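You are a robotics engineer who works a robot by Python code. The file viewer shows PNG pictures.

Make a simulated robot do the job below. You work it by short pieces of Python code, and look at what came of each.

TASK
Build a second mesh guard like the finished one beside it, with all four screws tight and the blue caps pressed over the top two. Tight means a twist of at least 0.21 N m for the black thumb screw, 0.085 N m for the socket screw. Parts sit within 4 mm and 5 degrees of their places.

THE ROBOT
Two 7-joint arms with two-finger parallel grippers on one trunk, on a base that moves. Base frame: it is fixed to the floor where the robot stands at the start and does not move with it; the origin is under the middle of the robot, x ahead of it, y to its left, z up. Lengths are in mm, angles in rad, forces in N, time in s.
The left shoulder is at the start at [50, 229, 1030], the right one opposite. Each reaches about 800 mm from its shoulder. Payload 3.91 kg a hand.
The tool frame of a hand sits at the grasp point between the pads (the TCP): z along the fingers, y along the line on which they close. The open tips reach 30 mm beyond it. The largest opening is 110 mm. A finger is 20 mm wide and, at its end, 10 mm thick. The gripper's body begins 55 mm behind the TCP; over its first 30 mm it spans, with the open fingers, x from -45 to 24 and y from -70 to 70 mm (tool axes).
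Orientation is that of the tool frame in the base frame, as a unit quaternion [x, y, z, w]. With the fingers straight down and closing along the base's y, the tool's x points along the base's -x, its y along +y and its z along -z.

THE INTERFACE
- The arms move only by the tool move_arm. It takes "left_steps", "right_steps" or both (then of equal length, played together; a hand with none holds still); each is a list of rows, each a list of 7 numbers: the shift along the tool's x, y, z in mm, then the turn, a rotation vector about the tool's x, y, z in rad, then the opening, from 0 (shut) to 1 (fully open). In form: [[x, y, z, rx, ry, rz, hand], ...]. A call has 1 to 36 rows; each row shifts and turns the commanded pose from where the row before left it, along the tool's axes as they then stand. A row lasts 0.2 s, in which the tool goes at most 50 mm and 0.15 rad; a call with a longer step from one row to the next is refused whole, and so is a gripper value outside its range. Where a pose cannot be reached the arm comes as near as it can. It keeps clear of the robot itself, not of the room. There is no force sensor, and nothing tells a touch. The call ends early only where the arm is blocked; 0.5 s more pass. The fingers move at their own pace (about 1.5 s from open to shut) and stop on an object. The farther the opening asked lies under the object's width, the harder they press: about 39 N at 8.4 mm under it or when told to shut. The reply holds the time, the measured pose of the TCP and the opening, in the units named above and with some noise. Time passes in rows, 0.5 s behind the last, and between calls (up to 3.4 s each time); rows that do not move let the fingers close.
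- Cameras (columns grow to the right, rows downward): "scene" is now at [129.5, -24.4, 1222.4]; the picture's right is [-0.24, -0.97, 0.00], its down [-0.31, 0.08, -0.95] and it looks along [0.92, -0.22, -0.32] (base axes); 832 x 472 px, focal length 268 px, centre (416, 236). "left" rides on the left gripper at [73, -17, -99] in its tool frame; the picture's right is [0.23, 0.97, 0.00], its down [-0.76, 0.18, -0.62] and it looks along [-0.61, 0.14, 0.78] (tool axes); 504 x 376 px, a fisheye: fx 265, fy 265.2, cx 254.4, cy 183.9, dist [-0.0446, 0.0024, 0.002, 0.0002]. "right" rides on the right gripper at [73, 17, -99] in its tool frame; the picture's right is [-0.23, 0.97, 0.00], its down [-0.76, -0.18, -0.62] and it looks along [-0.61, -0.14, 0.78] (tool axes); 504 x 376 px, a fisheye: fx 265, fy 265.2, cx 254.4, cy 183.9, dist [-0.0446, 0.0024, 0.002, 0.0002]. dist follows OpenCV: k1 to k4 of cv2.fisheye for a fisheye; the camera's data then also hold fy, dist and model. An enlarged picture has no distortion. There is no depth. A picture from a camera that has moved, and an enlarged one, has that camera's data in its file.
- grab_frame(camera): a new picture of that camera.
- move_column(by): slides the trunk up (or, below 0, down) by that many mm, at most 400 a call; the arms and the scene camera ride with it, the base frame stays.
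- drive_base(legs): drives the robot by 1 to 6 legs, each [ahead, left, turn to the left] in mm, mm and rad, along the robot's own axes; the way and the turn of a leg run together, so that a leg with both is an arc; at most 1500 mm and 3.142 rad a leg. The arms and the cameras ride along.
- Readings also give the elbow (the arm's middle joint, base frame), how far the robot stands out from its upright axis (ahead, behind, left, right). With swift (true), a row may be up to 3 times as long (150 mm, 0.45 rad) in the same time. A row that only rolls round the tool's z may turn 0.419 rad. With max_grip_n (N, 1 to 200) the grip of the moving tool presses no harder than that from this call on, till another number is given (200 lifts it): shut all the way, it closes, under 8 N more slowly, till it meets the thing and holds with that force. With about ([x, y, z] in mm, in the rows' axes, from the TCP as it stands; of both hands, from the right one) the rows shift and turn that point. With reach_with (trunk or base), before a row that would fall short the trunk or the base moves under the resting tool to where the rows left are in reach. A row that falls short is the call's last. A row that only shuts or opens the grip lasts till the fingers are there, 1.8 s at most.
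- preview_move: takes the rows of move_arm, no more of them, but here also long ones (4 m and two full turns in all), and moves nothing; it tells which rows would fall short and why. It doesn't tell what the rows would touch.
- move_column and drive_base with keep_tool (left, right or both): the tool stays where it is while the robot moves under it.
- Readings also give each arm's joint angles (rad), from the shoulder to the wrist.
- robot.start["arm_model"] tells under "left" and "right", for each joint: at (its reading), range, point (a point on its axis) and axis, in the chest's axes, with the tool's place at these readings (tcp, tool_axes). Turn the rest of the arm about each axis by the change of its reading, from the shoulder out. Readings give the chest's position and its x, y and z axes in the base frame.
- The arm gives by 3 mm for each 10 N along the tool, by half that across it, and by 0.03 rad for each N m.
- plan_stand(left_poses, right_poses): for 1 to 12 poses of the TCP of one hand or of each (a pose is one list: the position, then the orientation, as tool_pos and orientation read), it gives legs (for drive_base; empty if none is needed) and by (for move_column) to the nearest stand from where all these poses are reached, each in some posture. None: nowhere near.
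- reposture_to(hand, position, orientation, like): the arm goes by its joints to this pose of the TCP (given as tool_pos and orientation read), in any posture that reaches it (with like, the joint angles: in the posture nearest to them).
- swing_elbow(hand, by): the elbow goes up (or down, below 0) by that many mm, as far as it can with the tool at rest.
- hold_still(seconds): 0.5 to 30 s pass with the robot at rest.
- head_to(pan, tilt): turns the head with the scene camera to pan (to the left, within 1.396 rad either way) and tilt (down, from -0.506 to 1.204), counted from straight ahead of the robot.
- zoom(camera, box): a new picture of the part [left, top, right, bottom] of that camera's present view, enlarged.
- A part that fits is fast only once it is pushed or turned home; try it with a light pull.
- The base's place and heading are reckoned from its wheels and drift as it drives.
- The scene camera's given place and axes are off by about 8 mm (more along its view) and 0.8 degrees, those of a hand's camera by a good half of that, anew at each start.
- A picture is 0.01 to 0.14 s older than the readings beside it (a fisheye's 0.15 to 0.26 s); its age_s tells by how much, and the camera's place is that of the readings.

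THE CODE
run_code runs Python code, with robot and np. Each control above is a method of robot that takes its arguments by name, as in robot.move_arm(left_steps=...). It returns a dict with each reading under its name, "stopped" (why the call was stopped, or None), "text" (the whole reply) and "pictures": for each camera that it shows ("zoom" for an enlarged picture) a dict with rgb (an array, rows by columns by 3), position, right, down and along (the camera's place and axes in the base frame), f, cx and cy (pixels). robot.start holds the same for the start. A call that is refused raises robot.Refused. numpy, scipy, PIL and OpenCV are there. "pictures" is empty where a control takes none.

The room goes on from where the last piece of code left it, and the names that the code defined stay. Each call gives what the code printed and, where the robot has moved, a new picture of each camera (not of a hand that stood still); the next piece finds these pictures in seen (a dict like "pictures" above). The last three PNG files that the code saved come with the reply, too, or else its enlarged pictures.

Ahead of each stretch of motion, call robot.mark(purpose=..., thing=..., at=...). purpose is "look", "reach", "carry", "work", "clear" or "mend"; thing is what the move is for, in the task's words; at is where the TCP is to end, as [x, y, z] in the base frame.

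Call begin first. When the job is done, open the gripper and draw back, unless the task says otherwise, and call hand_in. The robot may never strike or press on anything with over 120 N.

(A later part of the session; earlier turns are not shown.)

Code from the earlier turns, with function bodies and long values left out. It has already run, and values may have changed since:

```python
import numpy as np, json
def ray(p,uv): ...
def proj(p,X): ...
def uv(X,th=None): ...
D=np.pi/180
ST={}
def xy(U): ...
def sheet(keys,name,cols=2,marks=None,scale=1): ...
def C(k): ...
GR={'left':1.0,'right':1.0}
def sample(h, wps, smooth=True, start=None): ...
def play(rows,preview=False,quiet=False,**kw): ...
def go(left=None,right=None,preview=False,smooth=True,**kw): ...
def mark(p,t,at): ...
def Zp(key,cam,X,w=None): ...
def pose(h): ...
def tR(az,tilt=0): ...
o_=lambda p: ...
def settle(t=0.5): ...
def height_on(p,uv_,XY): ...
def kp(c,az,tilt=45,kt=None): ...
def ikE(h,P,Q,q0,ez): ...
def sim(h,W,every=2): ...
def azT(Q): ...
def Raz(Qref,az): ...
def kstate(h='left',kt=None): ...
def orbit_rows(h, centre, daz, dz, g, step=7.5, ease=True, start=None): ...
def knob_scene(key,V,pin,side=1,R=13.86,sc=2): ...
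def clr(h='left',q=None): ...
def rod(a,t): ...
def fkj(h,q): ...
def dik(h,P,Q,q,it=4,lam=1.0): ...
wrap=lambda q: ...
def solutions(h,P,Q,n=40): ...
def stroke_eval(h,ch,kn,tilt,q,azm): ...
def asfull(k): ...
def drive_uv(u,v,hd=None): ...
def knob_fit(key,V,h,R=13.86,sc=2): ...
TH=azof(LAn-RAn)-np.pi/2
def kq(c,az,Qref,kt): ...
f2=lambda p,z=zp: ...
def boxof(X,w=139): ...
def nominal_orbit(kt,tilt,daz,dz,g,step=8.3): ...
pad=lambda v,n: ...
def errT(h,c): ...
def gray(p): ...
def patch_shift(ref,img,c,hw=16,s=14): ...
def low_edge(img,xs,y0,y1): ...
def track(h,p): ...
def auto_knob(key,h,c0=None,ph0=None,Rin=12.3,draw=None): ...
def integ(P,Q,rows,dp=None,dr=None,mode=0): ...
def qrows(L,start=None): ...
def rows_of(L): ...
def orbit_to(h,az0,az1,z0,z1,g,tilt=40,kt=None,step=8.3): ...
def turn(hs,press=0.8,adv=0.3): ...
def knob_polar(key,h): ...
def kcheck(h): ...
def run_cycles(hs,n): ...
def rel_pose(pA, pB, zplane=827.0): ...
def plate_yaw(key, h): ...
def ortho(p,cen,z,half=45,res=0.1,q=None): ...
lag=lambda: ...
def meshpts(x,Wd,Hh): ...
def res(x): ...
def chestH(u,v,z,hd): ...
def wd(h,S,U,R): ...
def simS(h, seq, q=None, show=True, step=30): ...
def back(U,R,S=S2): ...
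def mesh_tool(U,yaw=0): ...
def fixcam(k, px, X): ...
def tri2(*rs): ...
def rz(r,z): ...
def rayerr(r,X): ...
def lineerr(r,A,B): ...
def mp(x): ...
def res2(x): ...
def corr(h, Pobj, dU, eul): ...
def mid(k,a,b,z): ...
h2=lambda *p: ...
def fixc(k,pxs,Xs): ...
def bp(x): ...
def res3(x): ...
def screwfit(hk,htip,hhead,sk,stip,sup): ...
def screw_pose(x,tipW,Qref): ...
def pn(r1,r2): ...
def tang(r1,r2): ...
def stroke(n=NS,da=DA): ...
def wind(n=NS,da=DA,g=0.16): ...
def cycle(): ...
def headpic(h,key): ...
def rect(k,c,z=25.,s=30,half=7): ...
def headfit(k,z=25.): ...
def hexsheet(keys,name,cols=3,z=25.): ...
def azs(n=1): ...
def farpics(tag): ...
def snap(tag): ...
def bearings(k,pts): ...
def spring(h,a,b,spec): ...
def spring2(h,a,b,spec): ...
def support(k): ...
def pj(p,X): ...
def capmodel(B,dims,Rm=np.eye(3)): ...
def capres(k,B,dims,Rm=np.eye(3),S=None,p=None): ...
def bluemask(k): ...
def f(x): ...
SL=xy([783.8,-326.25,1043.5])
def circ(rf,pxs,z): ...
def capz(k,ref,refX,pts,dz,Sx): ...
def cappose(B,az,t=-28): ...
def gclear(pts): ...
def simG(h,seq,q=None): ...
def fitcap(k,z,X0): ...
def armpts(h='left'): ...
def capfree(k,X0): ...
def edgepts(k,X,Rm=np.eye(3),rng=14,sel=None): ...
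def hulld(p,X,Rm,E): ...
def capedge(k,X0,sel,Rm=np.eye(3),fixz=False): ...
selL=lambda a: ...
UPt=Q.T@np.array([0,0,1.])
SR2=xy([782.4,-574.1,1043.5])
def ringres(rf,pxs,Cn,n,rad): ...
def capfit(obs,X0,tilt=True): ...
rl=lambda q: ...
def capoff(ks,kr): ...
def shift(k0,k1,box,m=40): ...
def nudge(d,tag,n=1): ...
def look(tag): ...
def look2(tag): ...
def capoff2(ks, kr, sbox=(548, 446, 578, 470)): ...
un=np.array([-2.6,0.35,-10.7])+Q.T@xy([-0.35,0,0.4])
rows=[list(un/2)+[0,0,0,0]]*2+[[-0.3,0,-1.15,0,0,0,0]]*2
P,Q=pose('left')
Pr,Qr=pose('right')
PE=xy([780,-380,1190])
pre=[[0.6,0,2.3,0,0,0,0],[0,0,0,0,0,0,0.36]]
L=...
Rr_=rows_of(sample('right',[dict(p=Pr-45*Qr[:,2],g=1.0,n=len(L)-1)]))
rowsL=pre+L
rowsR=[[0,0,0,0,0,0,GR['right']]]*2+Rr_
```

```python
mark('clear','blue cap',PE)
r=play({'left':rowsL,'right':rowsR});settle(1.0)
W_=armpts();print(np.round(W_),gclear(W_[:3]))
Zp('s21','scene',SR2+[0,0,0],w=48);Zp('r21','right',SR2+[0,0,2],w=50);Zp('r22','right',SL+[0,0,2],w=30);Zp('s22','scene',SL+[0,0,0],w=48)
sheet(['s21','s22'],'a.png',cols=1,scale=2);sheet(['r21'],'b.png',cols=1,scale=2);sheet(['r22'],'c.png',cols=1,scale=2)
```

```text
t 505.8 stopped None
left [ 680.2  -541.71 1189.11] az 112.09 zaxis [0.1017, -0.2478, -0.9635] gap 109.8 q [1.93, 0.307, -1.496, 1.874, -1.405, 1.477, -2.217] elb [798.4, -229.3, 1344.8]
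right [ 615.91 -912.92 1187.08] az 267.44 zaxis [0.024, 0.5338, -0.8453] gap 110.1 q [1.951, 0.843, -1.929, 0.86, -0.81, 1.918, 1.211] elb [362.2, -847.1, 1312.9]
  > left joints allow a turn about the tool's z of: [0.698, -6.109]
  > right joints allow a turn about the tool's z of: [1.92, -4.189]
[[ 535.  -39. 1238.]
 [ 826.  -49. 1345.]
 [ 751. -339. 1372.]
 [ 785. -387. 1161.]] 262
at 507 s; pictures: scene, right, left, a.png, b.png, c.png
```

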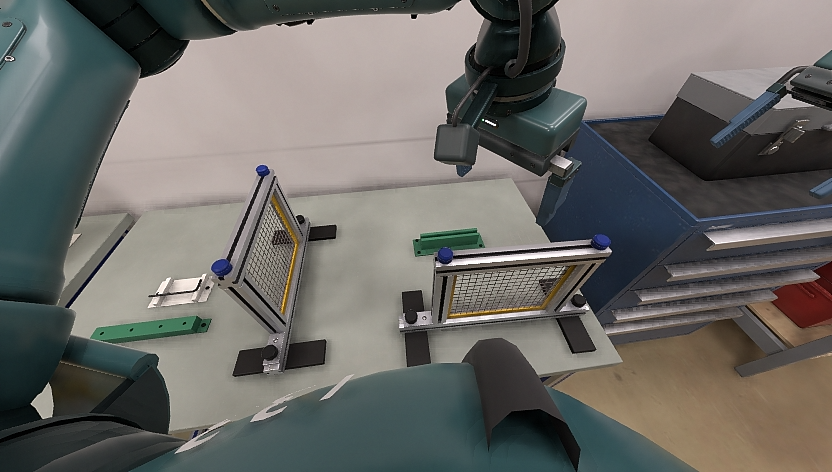

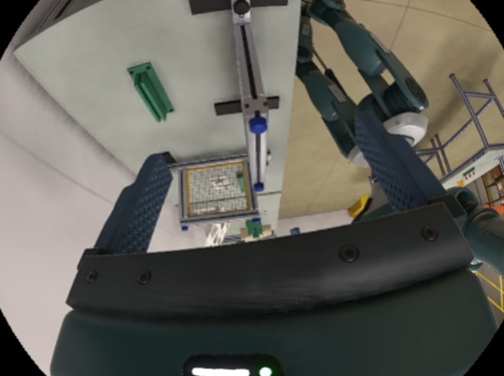

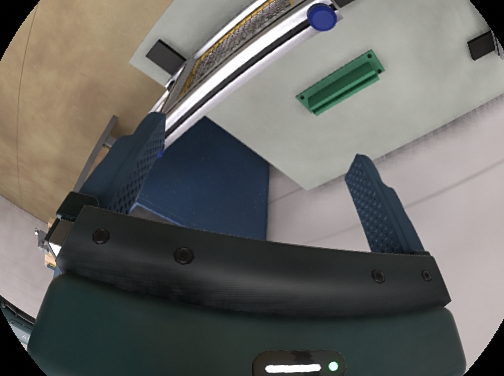

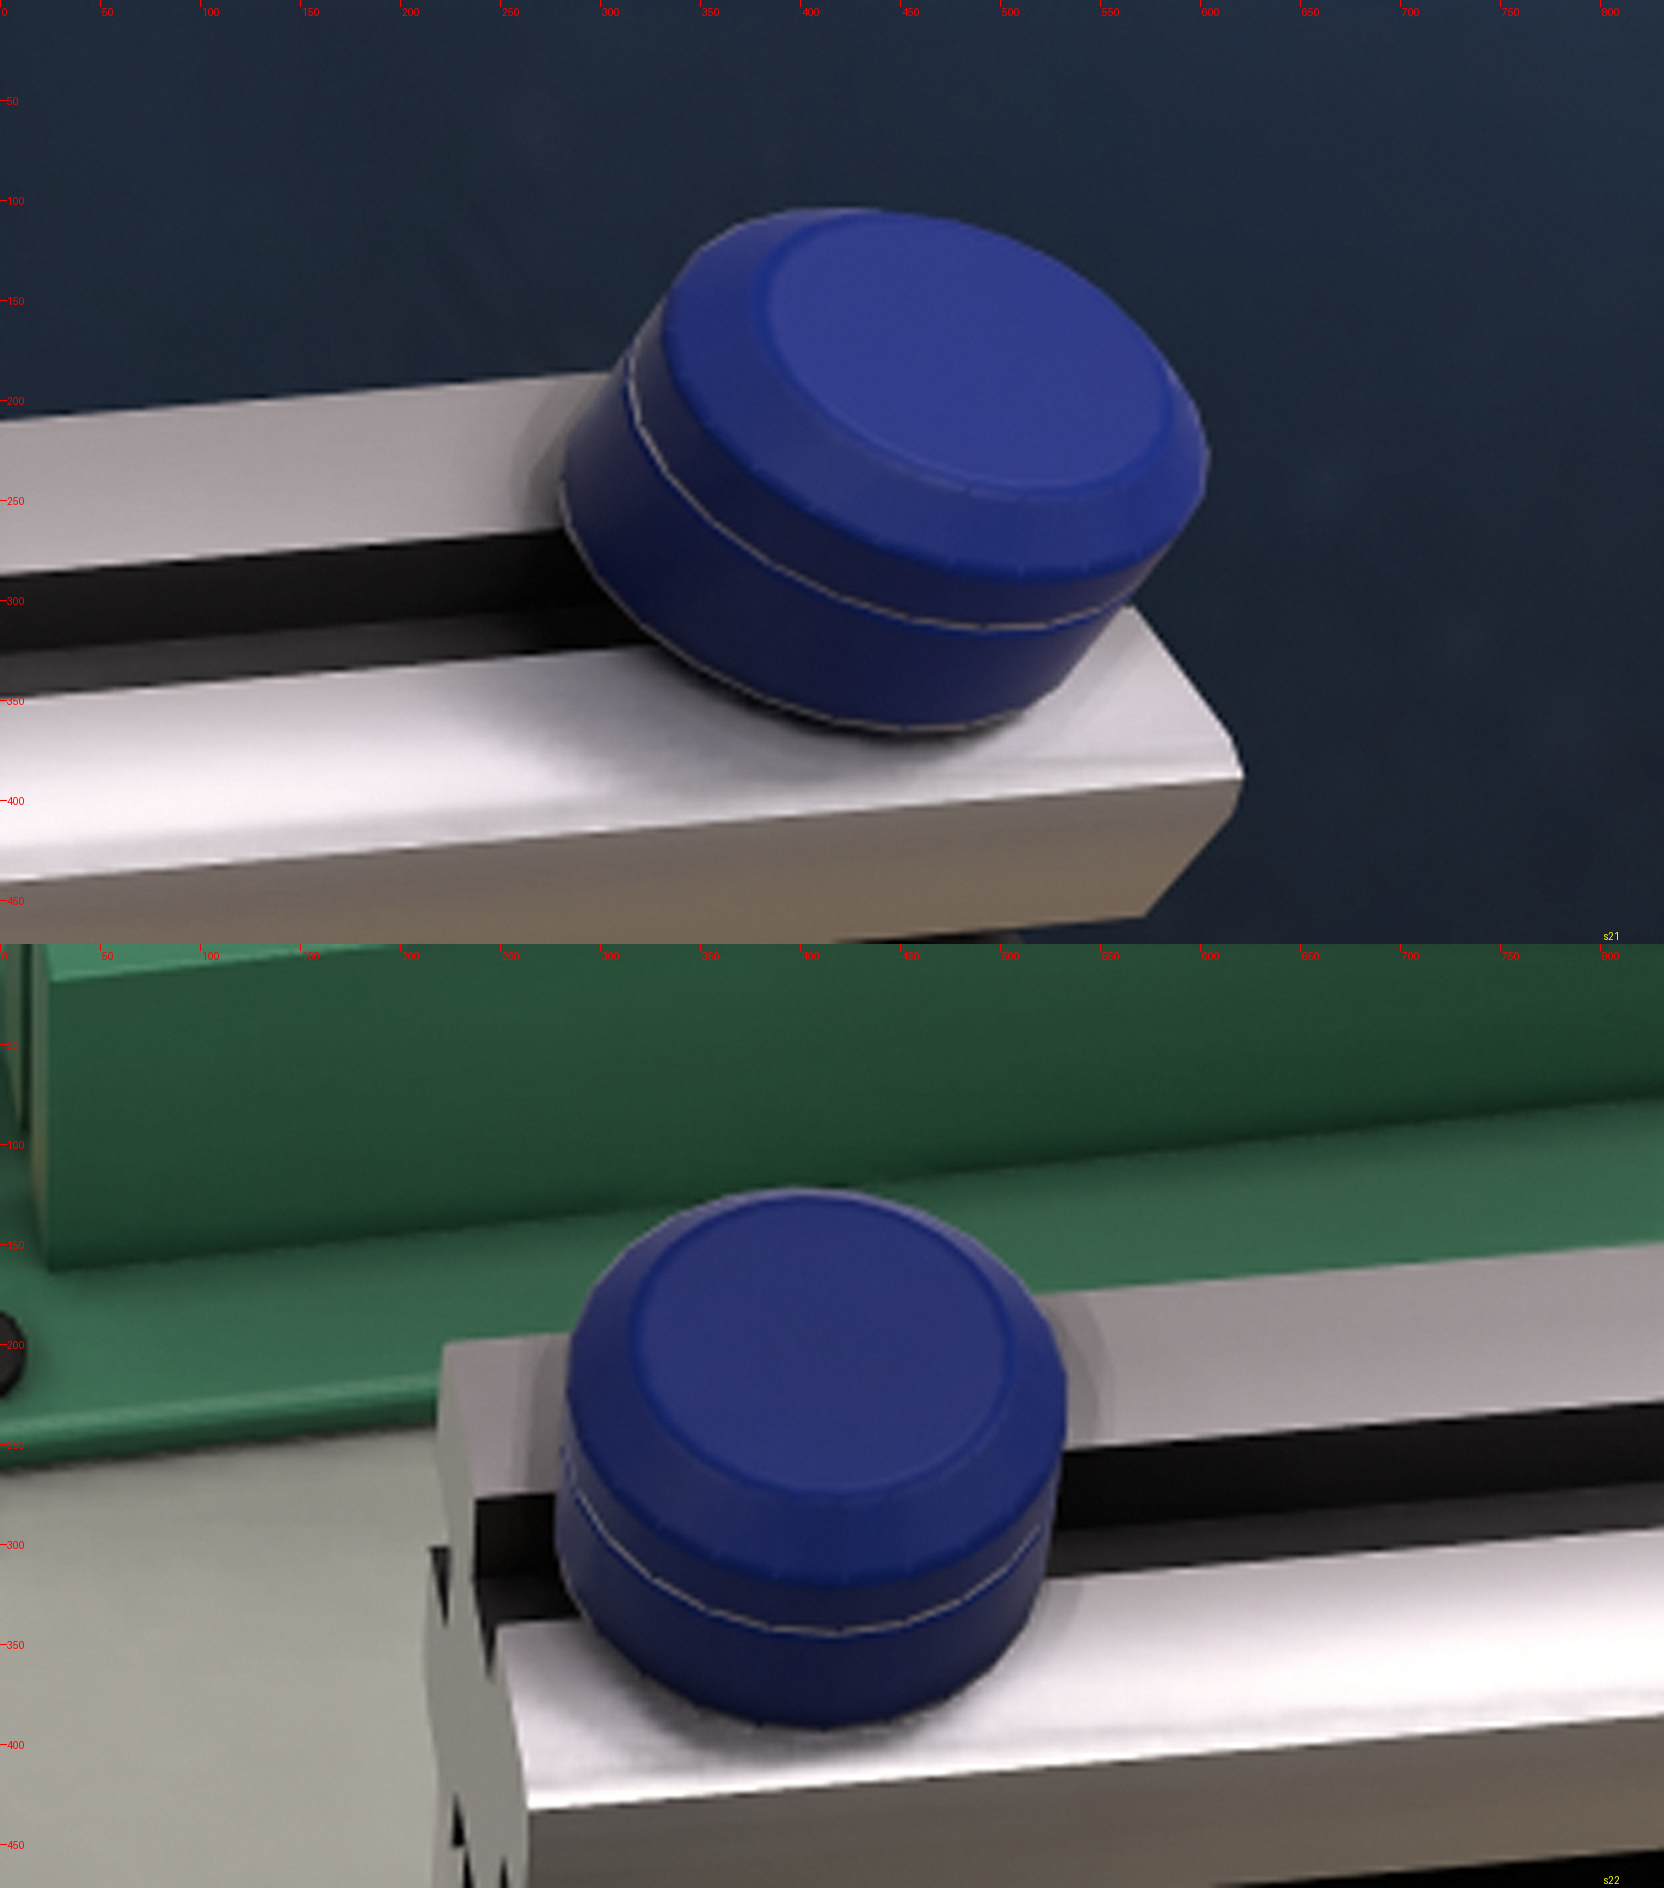

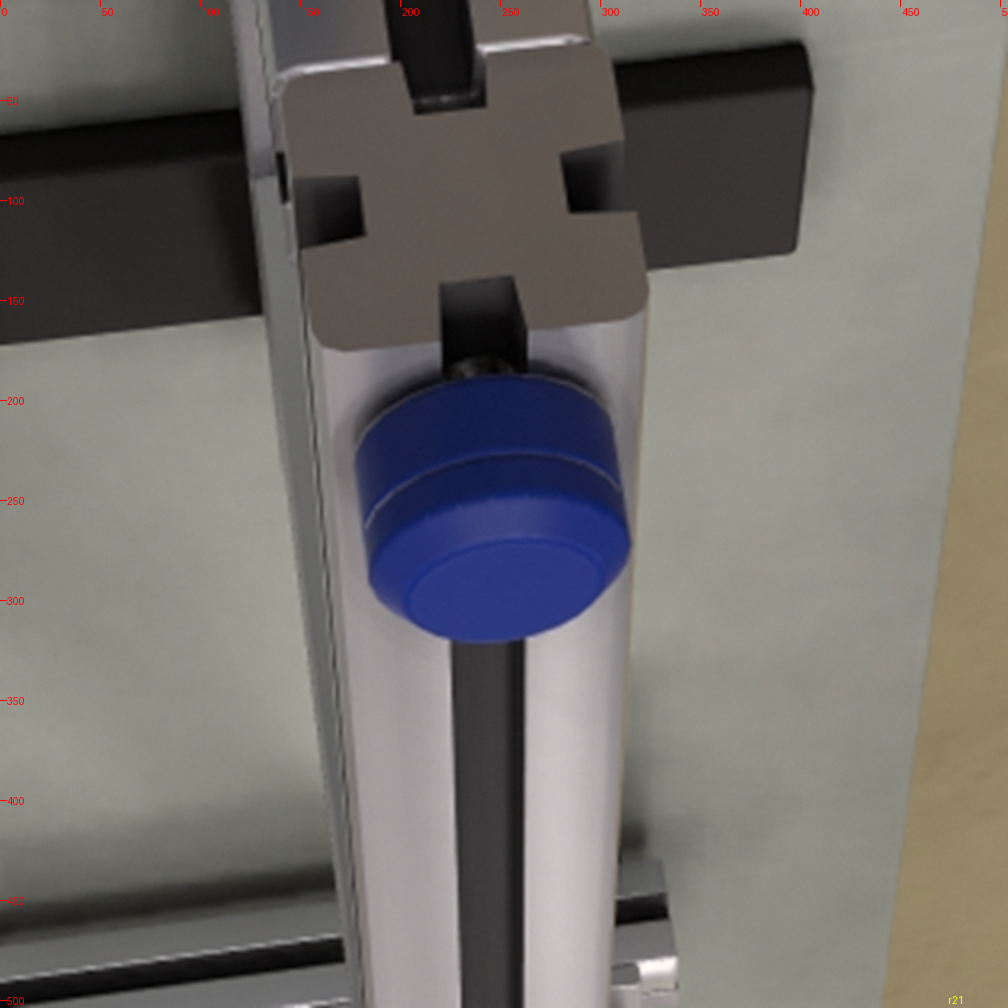

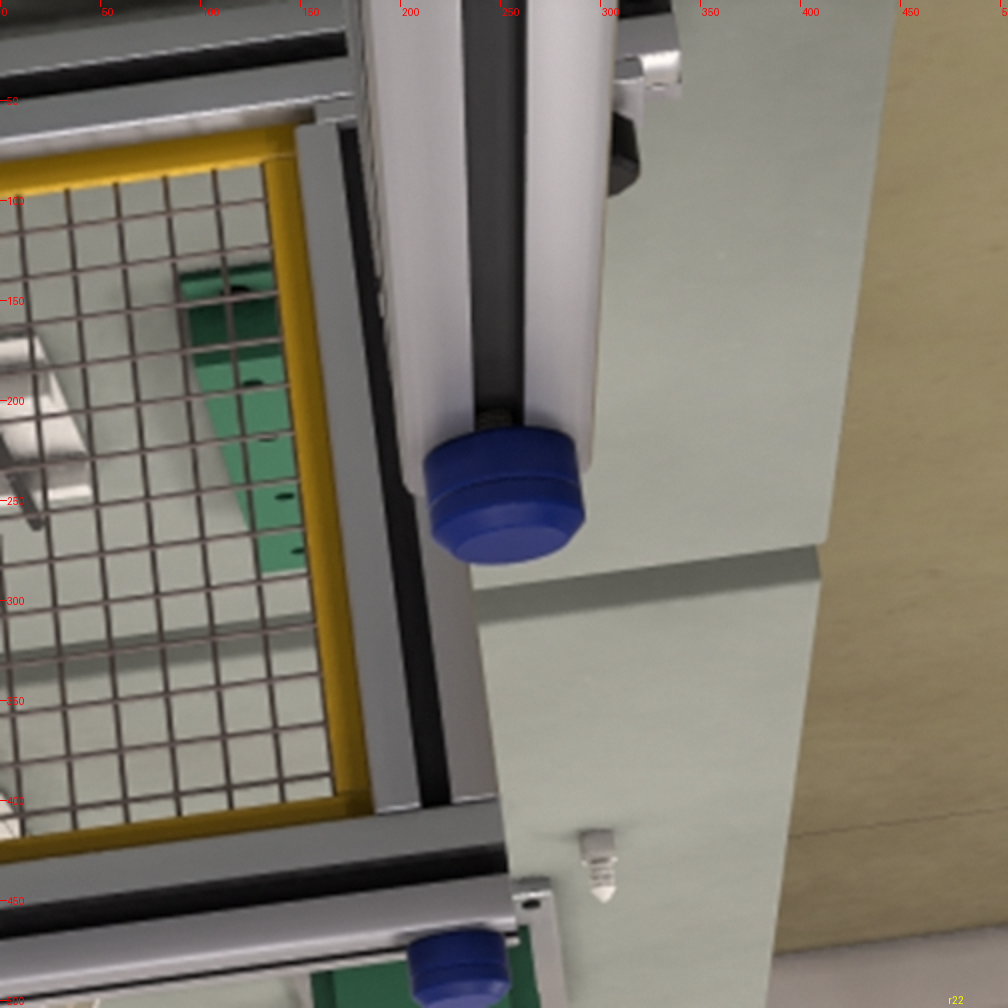

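```python
Zp('r21','right',SR2+[0,0,0],w=24);Zp('r22','right',SL+[0,0,0],w=16)
sheet(['r21'],'b.png',cols=1,scale=2);sheet(['r22'],'c.png',cols=1,scale=2)
Zp('l21','left',SL+[0,0,0],w=50);sheet(['l21'],'a.png',cols=1,scale=2)
print(uv(C('r21')['position']-SR2),uv(C('r22')['position']-SL))
```

```text
[  21.3  -296.1   187.04] [  19.9  -543.95  187.04]
at 507 s; pictures: b.png, c.png, a.png
```

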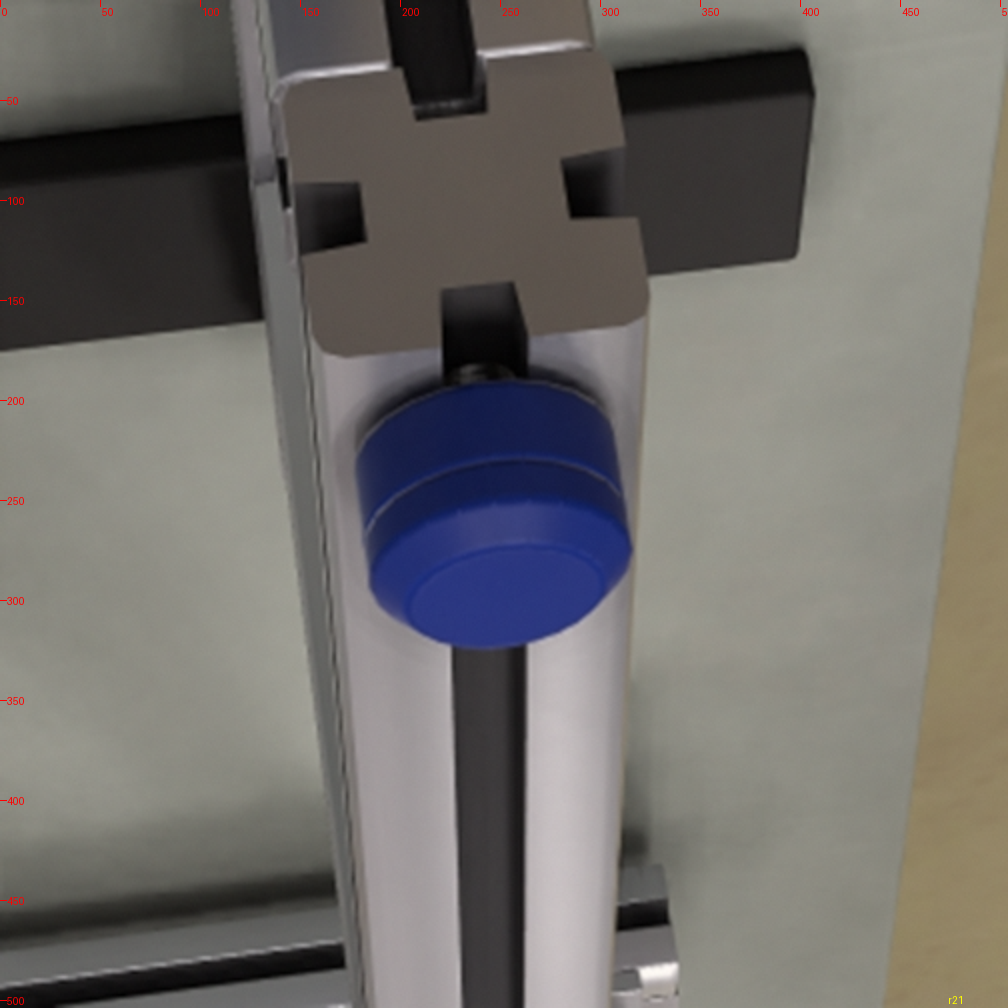

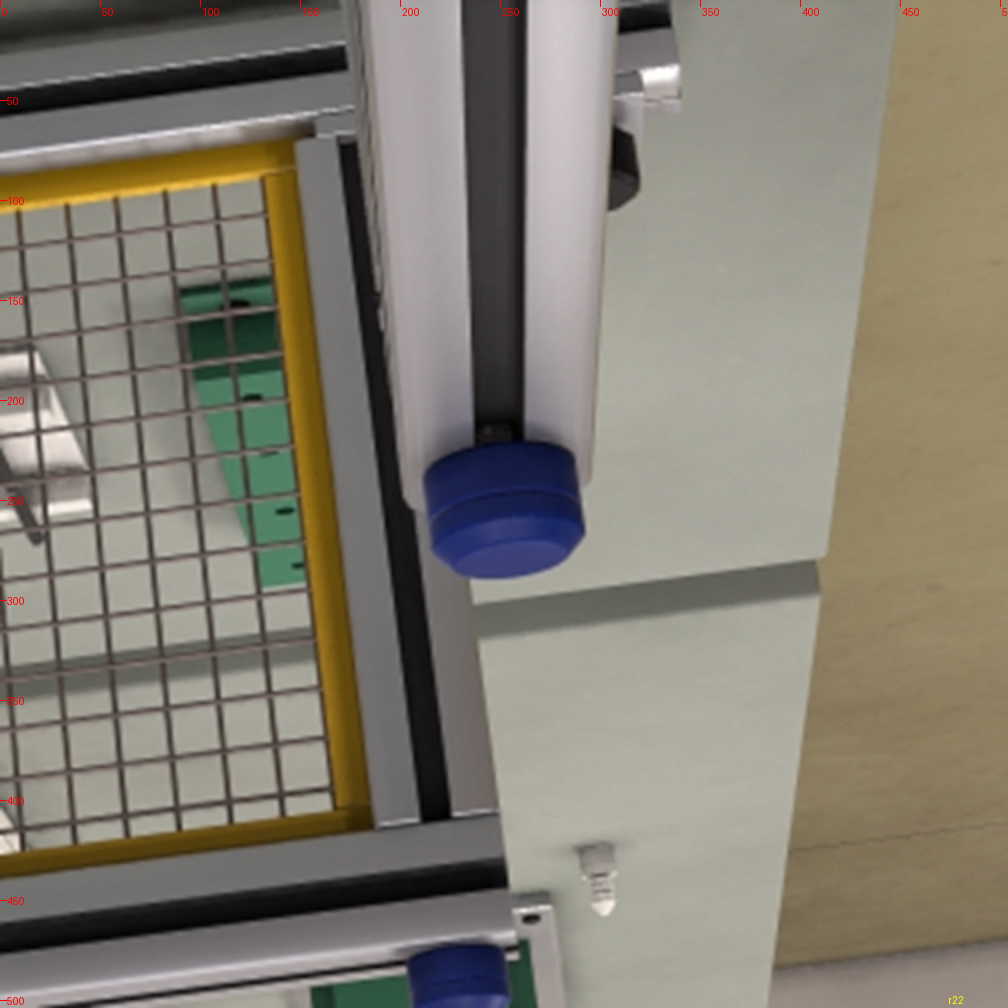

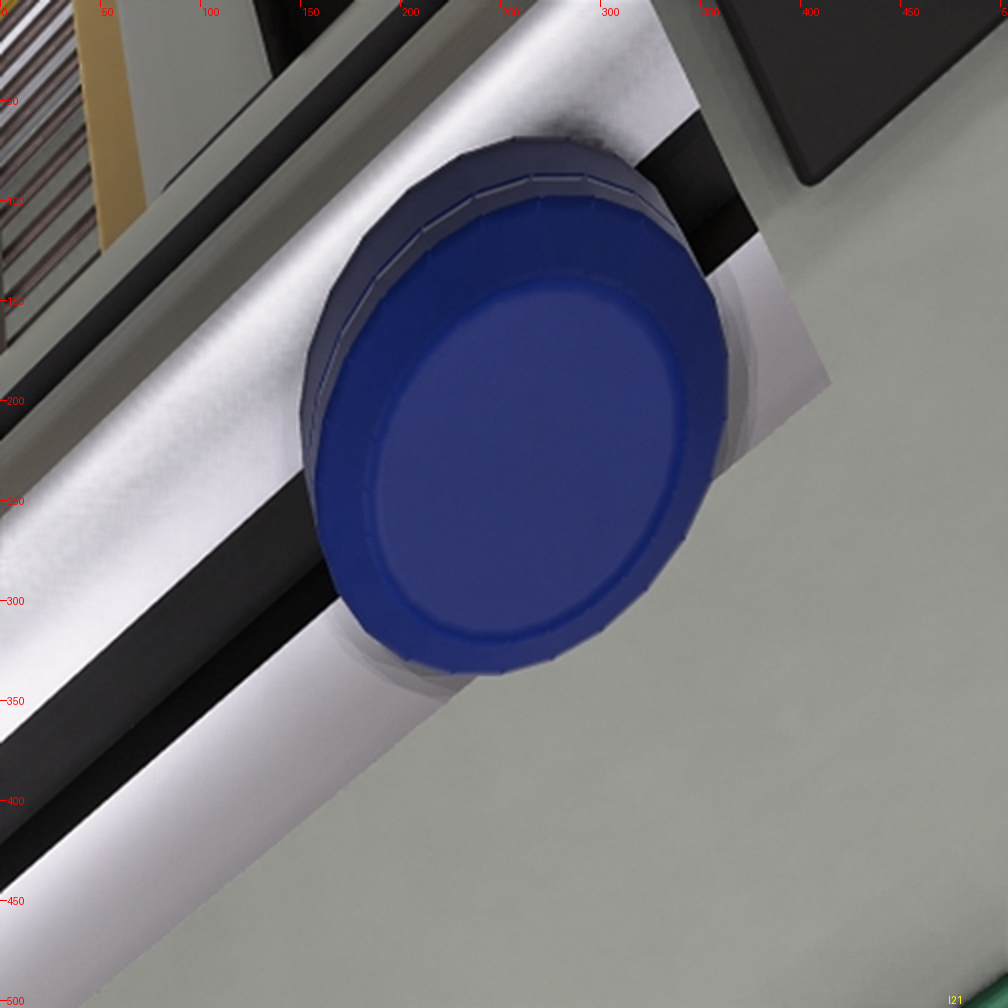

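```python
cN=SR2+xy([-4.71,-14.29,-5.95]);cF=SR2+xy([3.01,-14.18,-5.91])
rs=fixc('s21',[h2(1133,606)],[cN]);rr=fixc('r21',[h2(443,347),h2(528,334)],[cF,cN])
sb21=[(561,490),(568,525),(595,572),(635,617),(690,660),(760,698),(840,723),(910,731),(970,725),(1020,709),(1060,684)]
st21=[(766,300),(1168,415),(880,213),(1050,490),(800,385),(900,462),(1010,240),(1110,315),(1140,468),(795,235)]
rb21=[(357,466),(365,442),(388,420),(420,400),(460,386),(500,380),(540,381),(575,391),(600,408),(612,430)]
rt21=[(406,610),(604,578),(510,547),(490,649),(440,568),(570,553),(570,623),(435,641)]
X,n,e=capfit([(rs,sb21,0,11.9),(rr,rb21,0,11.9)],SR2,False);print('right cap',uv(X-SR2),e)
X,n,e=capfit([(rs,sb21,0,11.9),(rr,rb21,0,11.9),(rs,st21,13.94,8.8),(rr,rt21,13.94,8.8)],SR2,True);print(uv(X-SR2),uv(n)/D,e)
E0=SL+xy([-0.17,16.0,-6]);lN=E0+xy([-3.9,0,0]);lF=E0+xy([3.9,0,0])
rs=fixc('s22',[h2(475,554),h2(497,681)],[lF,lN]);rl=fixc('l21',[h2(700,110),h2(759,233)],[lN,lF])
sb22=[(557,580),(572,645),(610,705),(660,747),(720,774),(790,785),(850,784),(910,769),(970,735),(1015,688),(1040,645)]
lb22=[(301,415),(312,330),(335,280),(365,232),(410,188),(460,157),(515,138),(570,137),(620,153)]
X,n,e=capfit([(rs,sb22,0,11.9),(rl,lb22,0,11.9)],SL,False);print('left cap',uv(X-SL),e)
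st22=[(637,400),(1008,405),(810,252),(830,544),(690,295),(950,300),(700,505),(960,500)]
lt22=[(375,500),(678,400),(570,287),(490,632),(420,365),(655,320),(620,560),(400,595)]
X,n,e=capfit([(rs,sb22,0,11.9),(rl,lb22,0,11.9),(rs,st22,13.94,8.8),(rl,lt22,13.94,8.8)],SL,True);print(uv(X-SL),uv(n)/D,e)
print(uv(C('l21')['position']-SL),uv(C('s22')['position']-SL))
```

```text
s21 fix mm 0.4272886018938429
r21 fix mm 3.1731915470141008
right cap [-0.58  0.99 -4.  ] 0.08002010057350746
[-0.48  0.88 -3.74] [-0.33  0.4  57.29] 0.26215353042923034
s22 fix mm 0.8206741355749119
l21 fix mm 1.8213329108978247
left cap [-0.57  0.71 -5.12] 0.08279662627876652
[-0.77  0.71 -4.99] [ 2.31 -0.33 57.25] 0.14257351263920112
[-73.17  12.6  220.08] [-245.63   67.4   330.9 ]
at 507 s; pictures: none, as the robot has not moved
```

```python
print('left, earlier method',capz('s22',[(497,681)],[E0+xy([-4,0,0])],[(610,705),(720,774),(820,786),(910,769),(1015,688)],0,SL))
print('right, same method',capz('s21',[(1133,606)],[cN],[(595,572),(690,660),(840,723),(970,725),(1060,684)],0,SR2))
ch=uv(ST['chest position']);Sn=(ch[0],ch[1],ch[2],(np.arctan2(ST['chest axes'][0][1],ST['chest axes'][0][0])-TH)/D)
Bcap=SR2+[0,0,-4.2];Qr=tR(-60,0);PR=Bcap+[0,0,32.8]
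simS('right',[(Sn,uv(PR)+[3,-40,75],tR(-65,-8)),(Sn,uv(PR)+[0,0,20],Qr),(Sn,uv(PR),Qr)])
wp=[dict(p=PR+xy([3,-35,70]),R=tR(-64,-7),g=0.36),dict(p=PR+[0,0,35],R=Qr,v=30),dict(p=PR+[0,0,18],v=10)]
go(right=wp,preview=True)
```

```text
s22 fix mm 0.8434090093324172
left, earlier method (np.float64(-0.25), array([ 0.36,  0.29, -0.06, -0.29, -0.59]))
s21 fix mm 0.4272886018938429
right, same method (np.float64(1.01), array([-0.01,  0.08,  0.05, -0.22,  0.  ]))
[785.0, -614.0, 1147.0] err 0.0 [ 2.08  0.88 -1.95  1.69 -1.12  1.56  1.58] elb [ 518. -750. 1333.] wr [ 796. -638. 1335.]
[782.0, -574.0, 1092.0] err 0.0 [ 2.02  0.82 -2.    1.87 -1.31  1.4   1.72] elb [ 538. -743. 1328.] wr [ 782. -574. 1282.]
[782.0, -574.0, 1072.0] err 0.0 [ 1.99  0.82 -2.02  1.88 -1.34  1.36  1.73] elb [ 541. -744. 1321.] wr [ 782. -574. 1262.]
9 rows: every row is in reach
at 507 s; pictures: scene
```

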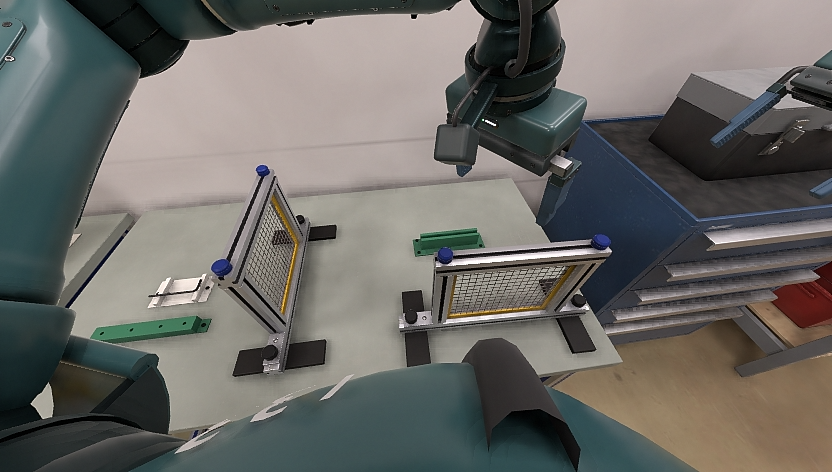

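```python
mark('mend','blue cap',PR)
r=go(right=wp);settle()
P,Q=pose('right');print(uv(P-PR))
Zp('r23','right',SR2+[0,0,4],w=110);Zp('s23','scene',SR2+[0,0,8],w=48)
tips=[P+Q@np.array([x,y,30]) for x in(-10,10) for y in (-ST['right_finger_gap']/2,ST['right_finger_gap']/2)]
sheet(['s23'],'a.png',cols=1,scale=2,marks={'s23':np.array([proj(C('s23'),t) for t in tips])});sheet(['r23'],'b.png',cols=1,scale=2,marks={'r23':np.array([proj(C('r23'),t) for t in tips+[Bcap+[0,0,13.94]]])})
```

```text
t 508.9 stopped None
right [ 638.8  -731.53 1090.41] az 287.57 zaxis [0.0015, -0.001, -1.0] gap 39.8 q [2.049, 0.817, -2.033, 1.88, -1.293, 1.382, 1.714] elb [363.6, -839.7, 1332.0]
  > right joints allow a turn about the tool's z of: [1.396, -4.712]
[ 0.39 -0.82 18.43]
at 509 s; pictures: scene, right, a.png, b.png
```

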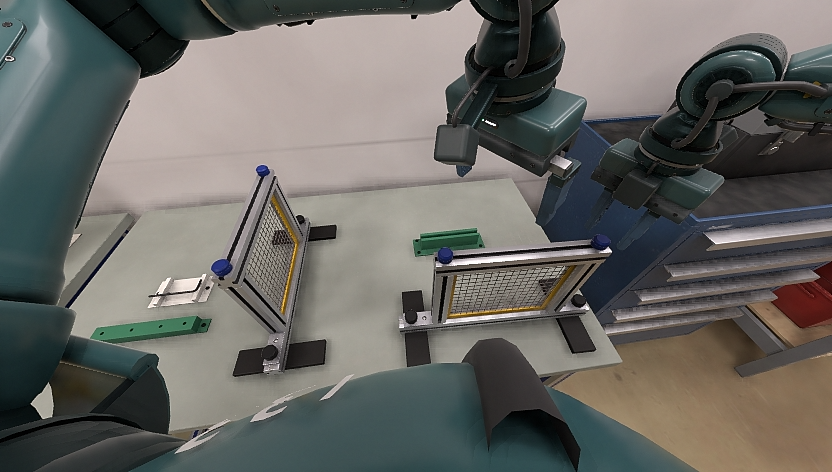

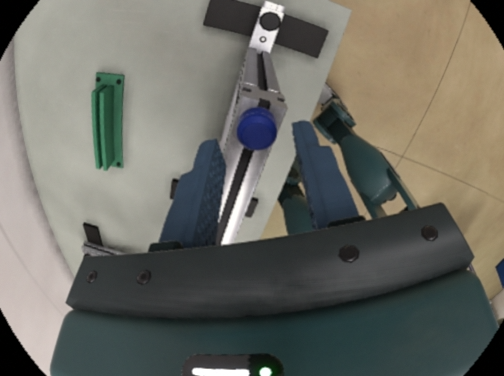

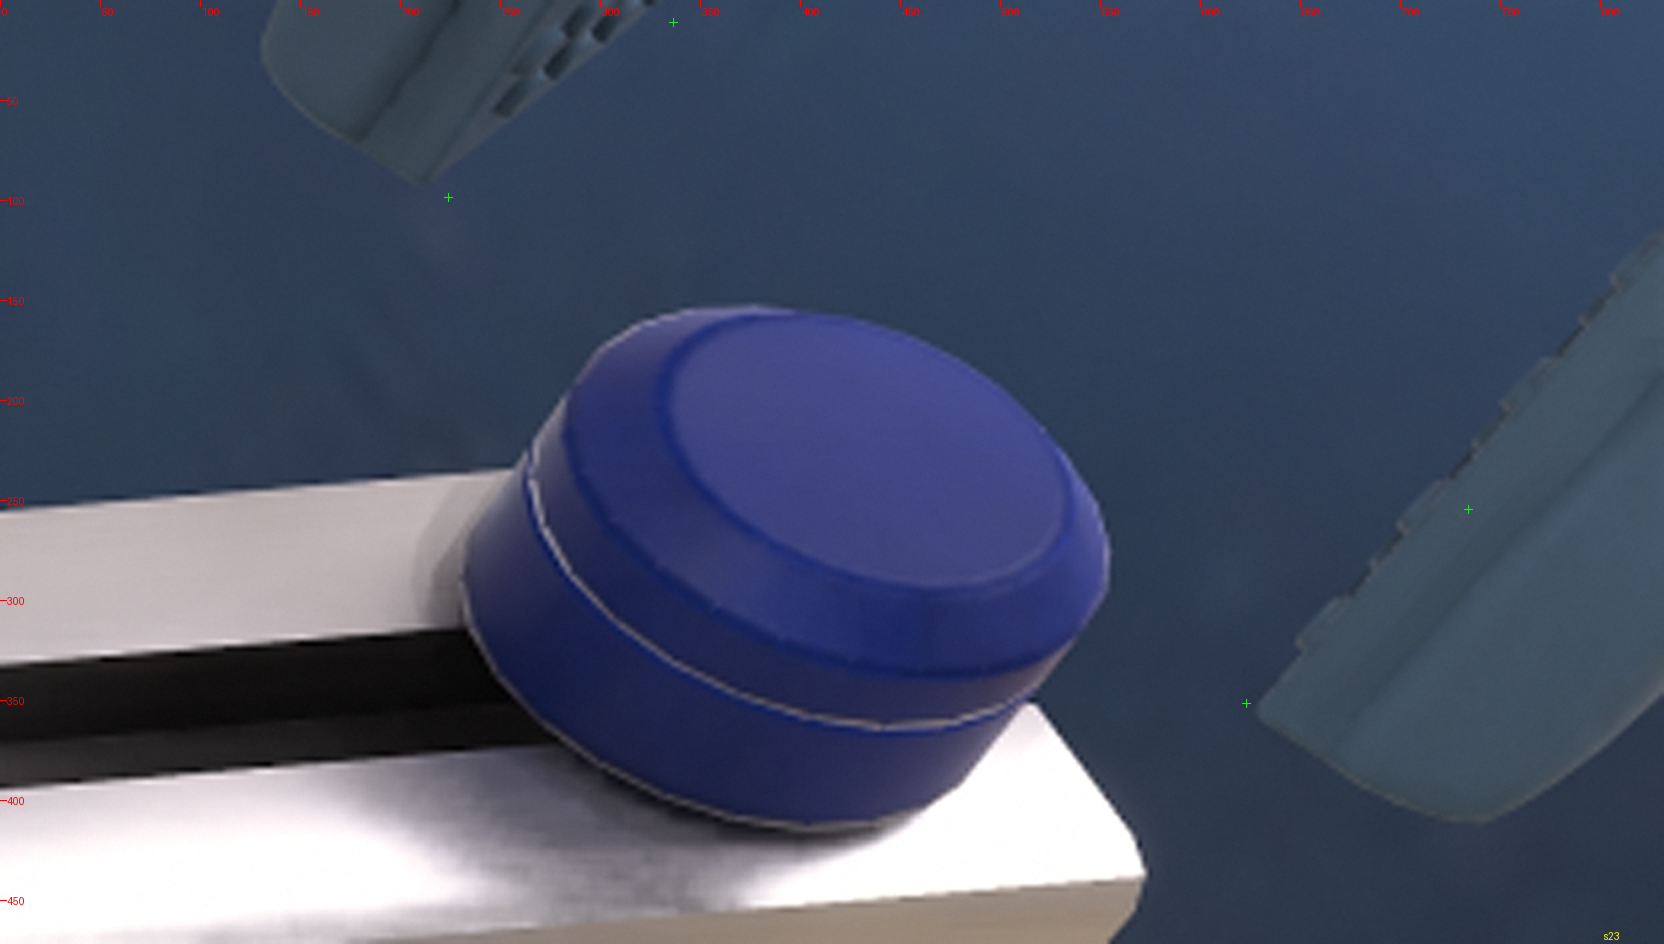

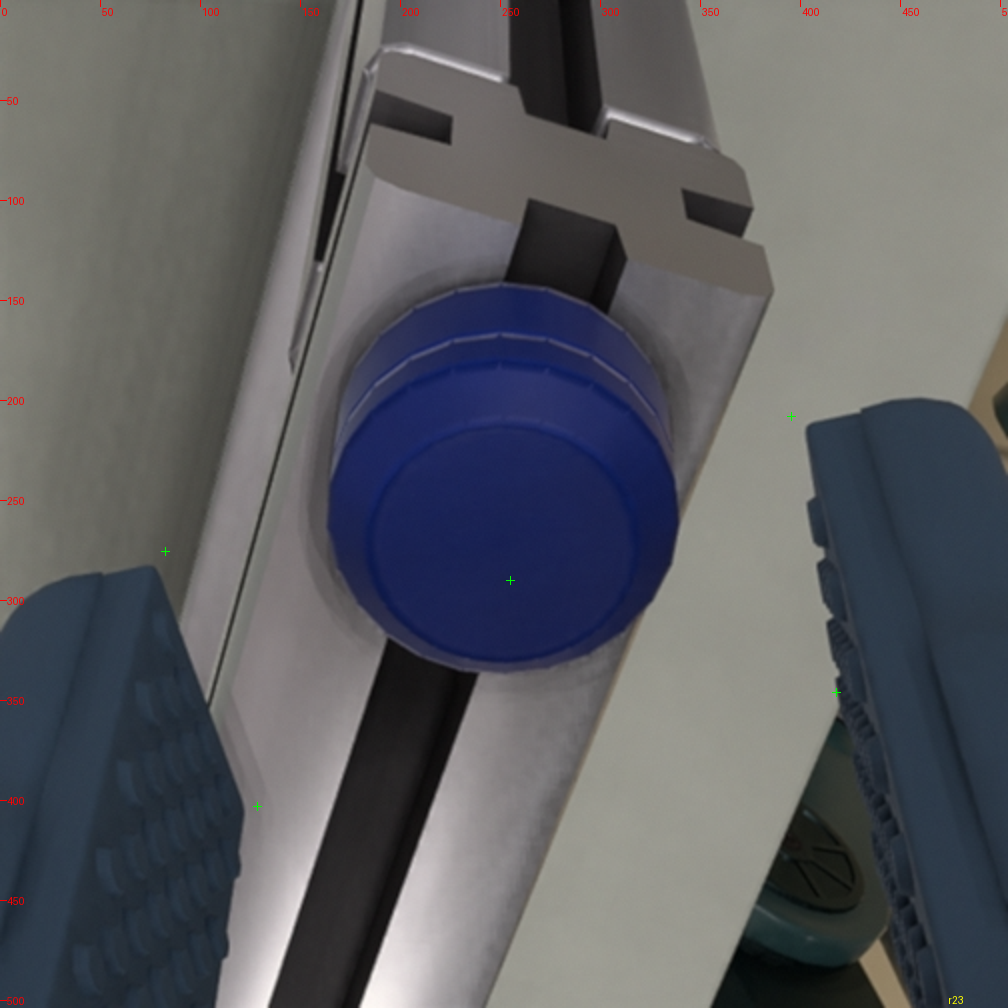

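```python
P,Q=pose('right');T_=lambda x,y,z=30:P+Q@np.array([x,y,z])
rs=fixc('s23',[h2(425,187),h2(1258,712)],[T_(-10,21),T_(-10,-21)]);rr=fixc('r23',[h2(153,567),h2(808,425),h2(245,810),h2(838,700)],[T_(10,21),T_(10,-21),T_(-10,21),T_(-10,-21)])
X,e=tri2(rs(h2(868,450)),rr(h2(503,542)));Ct=Q.T@(X-P);print('cap top in tool',Ct,e,uv(X-SR2))
X2,e=tri2(ray(C('s23'),h2(868,450)),ray(C('r23'),h2(503,542)));print(Q.T@(X2-P),e,uv(X2-SR2))
# gap by these two cameras
rs=fixc('s23',[h2(1033,704)],[cN]);rr=fixc('r23',[h2(521,222),h2(627,258)],[cF,cN])
sb23=[(q[0]-99,q[1]+98) for q in sb21]
rb23=[(339,420),(350,380),(378,338),(420,305),(465,287),(510,281),(555,288),(600,308),(635,340),(660,385)]
X3,n,e=capfit([(rs,sb23,0,11.9),(rr,rb23,0,11.9)],SR2,False);print('right cap',uv(X3-SR2),e)
X3,e=tri2(rs(h2(868,450)),rr(h2(503,542)));print('by top centre',uv(X3-SR2)-[0,0,13.94],e)
```

```text
s23 fix mm 0.2538396661156903
r23 fix mm 0.5848442378996835
cap top in tool [ 1.81  0.09 38.82] [0.19, 0.19] [ 1.27 -2.45  8.21]
[ 1.29 -0.13 38.56] [0.15, 0.15] [ 1.2  -1.89  8.47]
s23 fix mm 0.3797139361943586
r23 fix mm 3.8063815654222313
right cap [-0.46  0.69 -4.28] 0.06442725854529785
by top centre [-0.33  0.68 -3.47] [0.09, 0.09]
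at 509 s; pictures: none, as the robot has not moved
```

```python
mark('mend','blue cap',P+Q@np.array([1.6,0,19.6]))
r=play({'right':[[1.0,0,8,0,0,0,0.30],[0.6,0,8,0,0,0,0.28],[0,0,3.6,0,0,0,0.28]]});settle()
def lookR(tag):
    Zp('r'+tag,'right',SR2+xy([1,-2,2]),w=110);Zp('s'+tag,'scene',SR2+[0,0,0],w=48)
    sheet(['s'+tag],'a.png',cols=1,scale=2);sheet(['r'+tag],'b.png',cols=1,scale=2)
lookR('24')
```

```text
t 510.3 stopped None
right [ 638.71 -732.19 1070.9 ] az 287.61 zaxis [0.0011, -0.0026, -1.0] gap 30.7 q [2.011, 0.819, -2.049, 1.883, -1.33, 1.346, 1.719] elb [366.1, -841.1, 1324.4]
  > right joints allow a turn about the tool's z of: [1.396, -4.712]
at 511 s; pictures: scene, right, a.png, b.png
```

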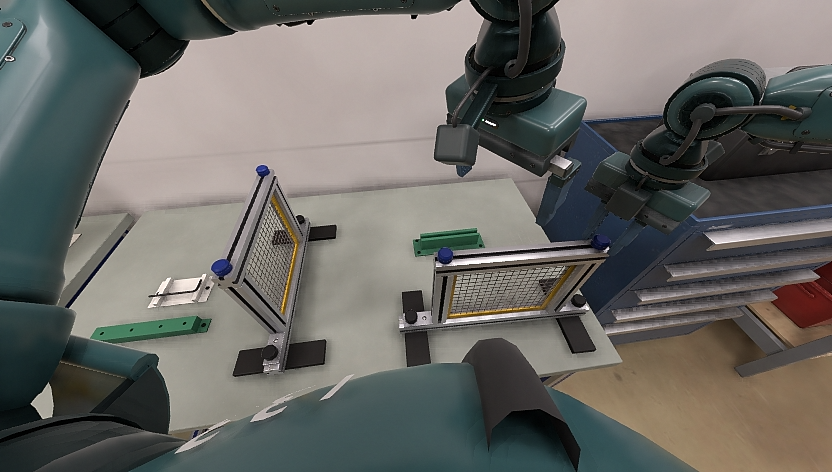

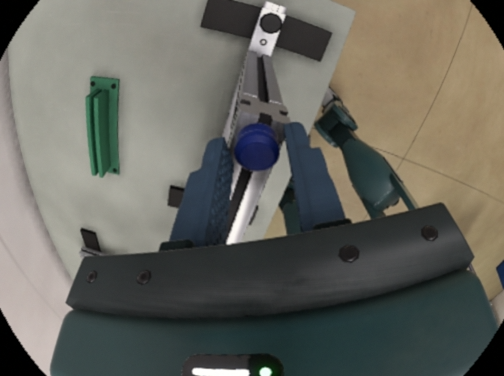

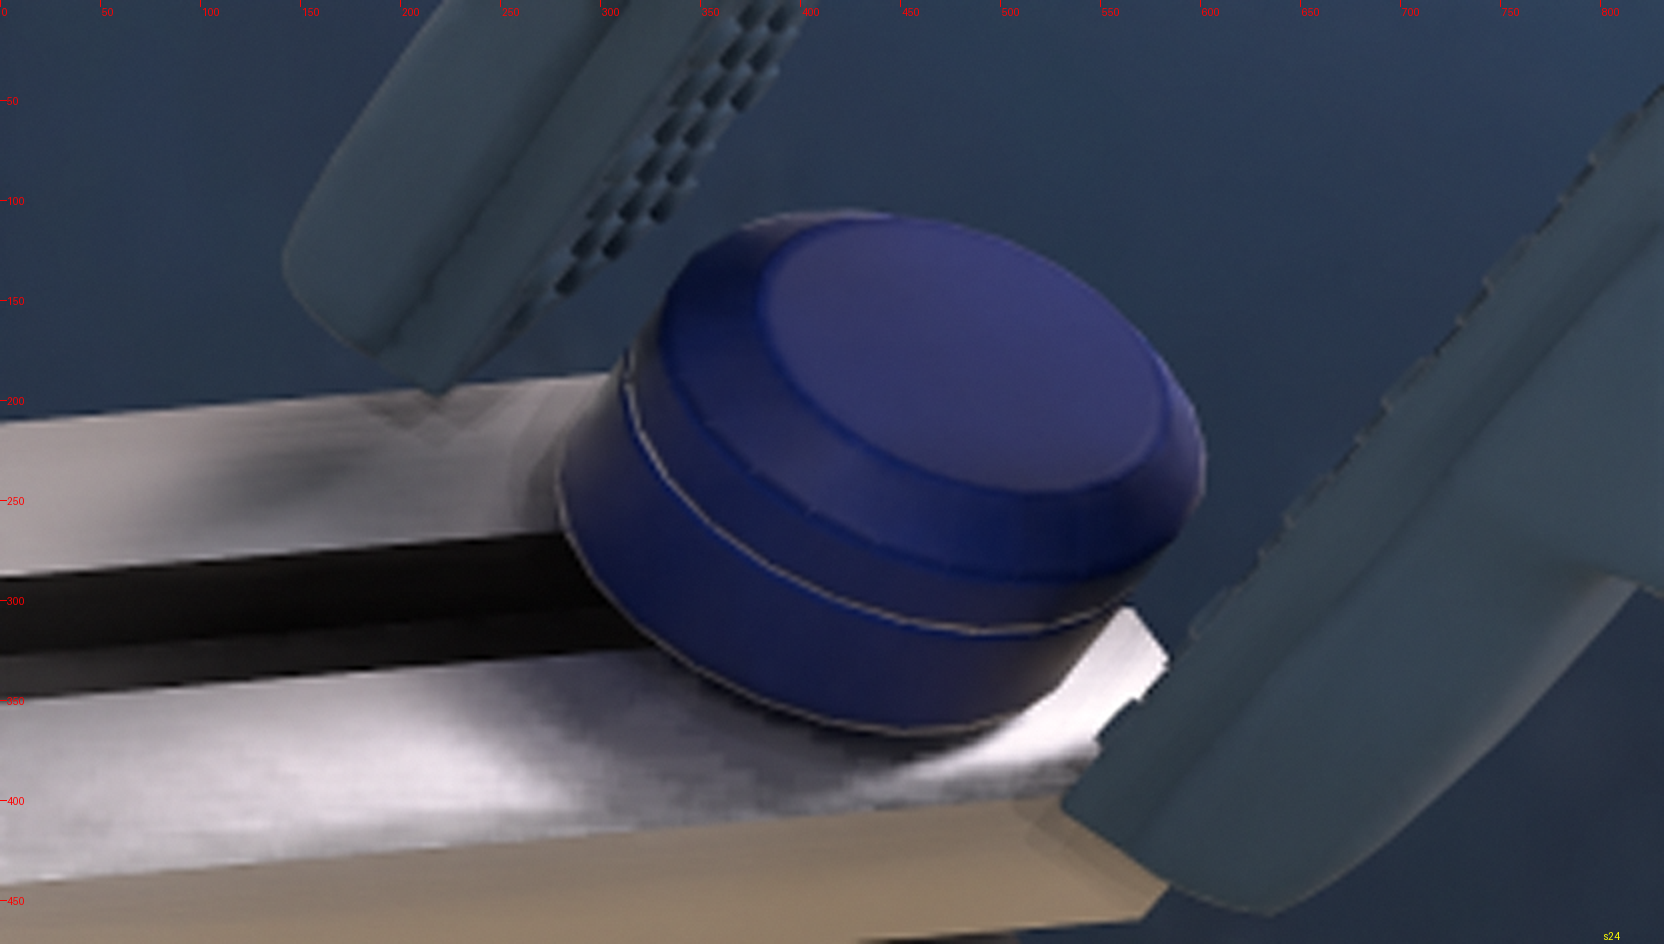

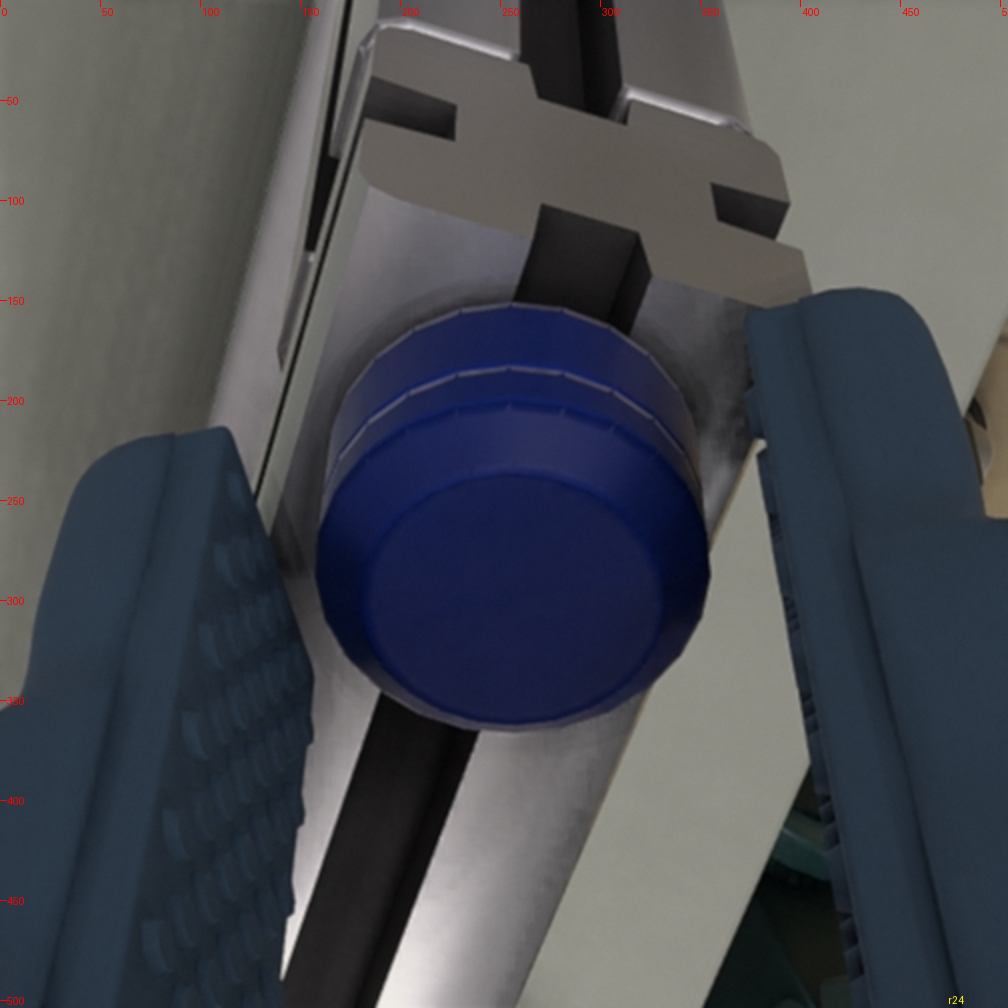

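```python
P,Q=pose('right');g_=ST['right_finger_gap']/2+1.1
rs=fixc('s24',[h2(438,396),h2(1061,804)],[T_(-10,g_),T_(-10,-g_)]);rr=fixc('r24',[h2(226,427),h2(747,311),h2(313,680)],[T_(10,g_),T_(10,-g_),T_(-10,g_)])
X,e=tri2(rs(h2(964,354)),rr(h2(516,597)));Ct=Q.T@(X-P);print('cap top in tool',Ct,e)
X2,e=tri2(ray(C('s24'),h2(964,354)),ray(C('r24'),h2(516,597)));print(Q.T@(X2-P),e)
```

```text
s24 fix mm 0.38827589762337406
r24 fix mm 10.195326467381008
cap top in tool [-0.17  4.76 18.79] [4.97, 4.97]
[-0.01 -0.38 18.59] [0.23, 0.23]
at 511 s; pictures: none, as the robot has not moved
```

```python
rr=fixc('r24',[h2(226,427),h2(747,311),h2(313,680)],[T_(10,-g_),T_(10,g_),T_(-10,-g_)])
X,e=tri2(rs(h2(964,354)),rr(h2(516,597)));Ct=Q.T@(X-P);print('cap top in tool',Ct,e)
dy=float(np.clip((Ct[1]-0.38)/2,-0.6,0.6));print(dy)
mark('mend','blue cap',P)
r=play({'right':[[0,dy,0,0,0,0,0.25],[0,0,0,0,0,0,0],[0,0,0,0,0,0,0]]},max_grip_n=200);settle()
lookR('25')
```

```text
r24 fix mm 0.4933891575912555
cap top in tool [ 0.31 -0.21 18.99] [0.07, 0.07]
-0.29502821937694534
t 511.8 stopped None
right [ 638.72 -732.22 1071.18] az 287.62 zaxis [0.0013, -0.0029, -1.0] gap 22.3 q [2.012, 0.819, -2.049, 1.883, -1.33, 1.346, 1.719] elb [366.1, -841.1, 1324.4]
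  > right joints allow a turn about the tool's z of: [1.396, -4.712]
at 512 s; pictures: scene, right, a.png, b.png
```

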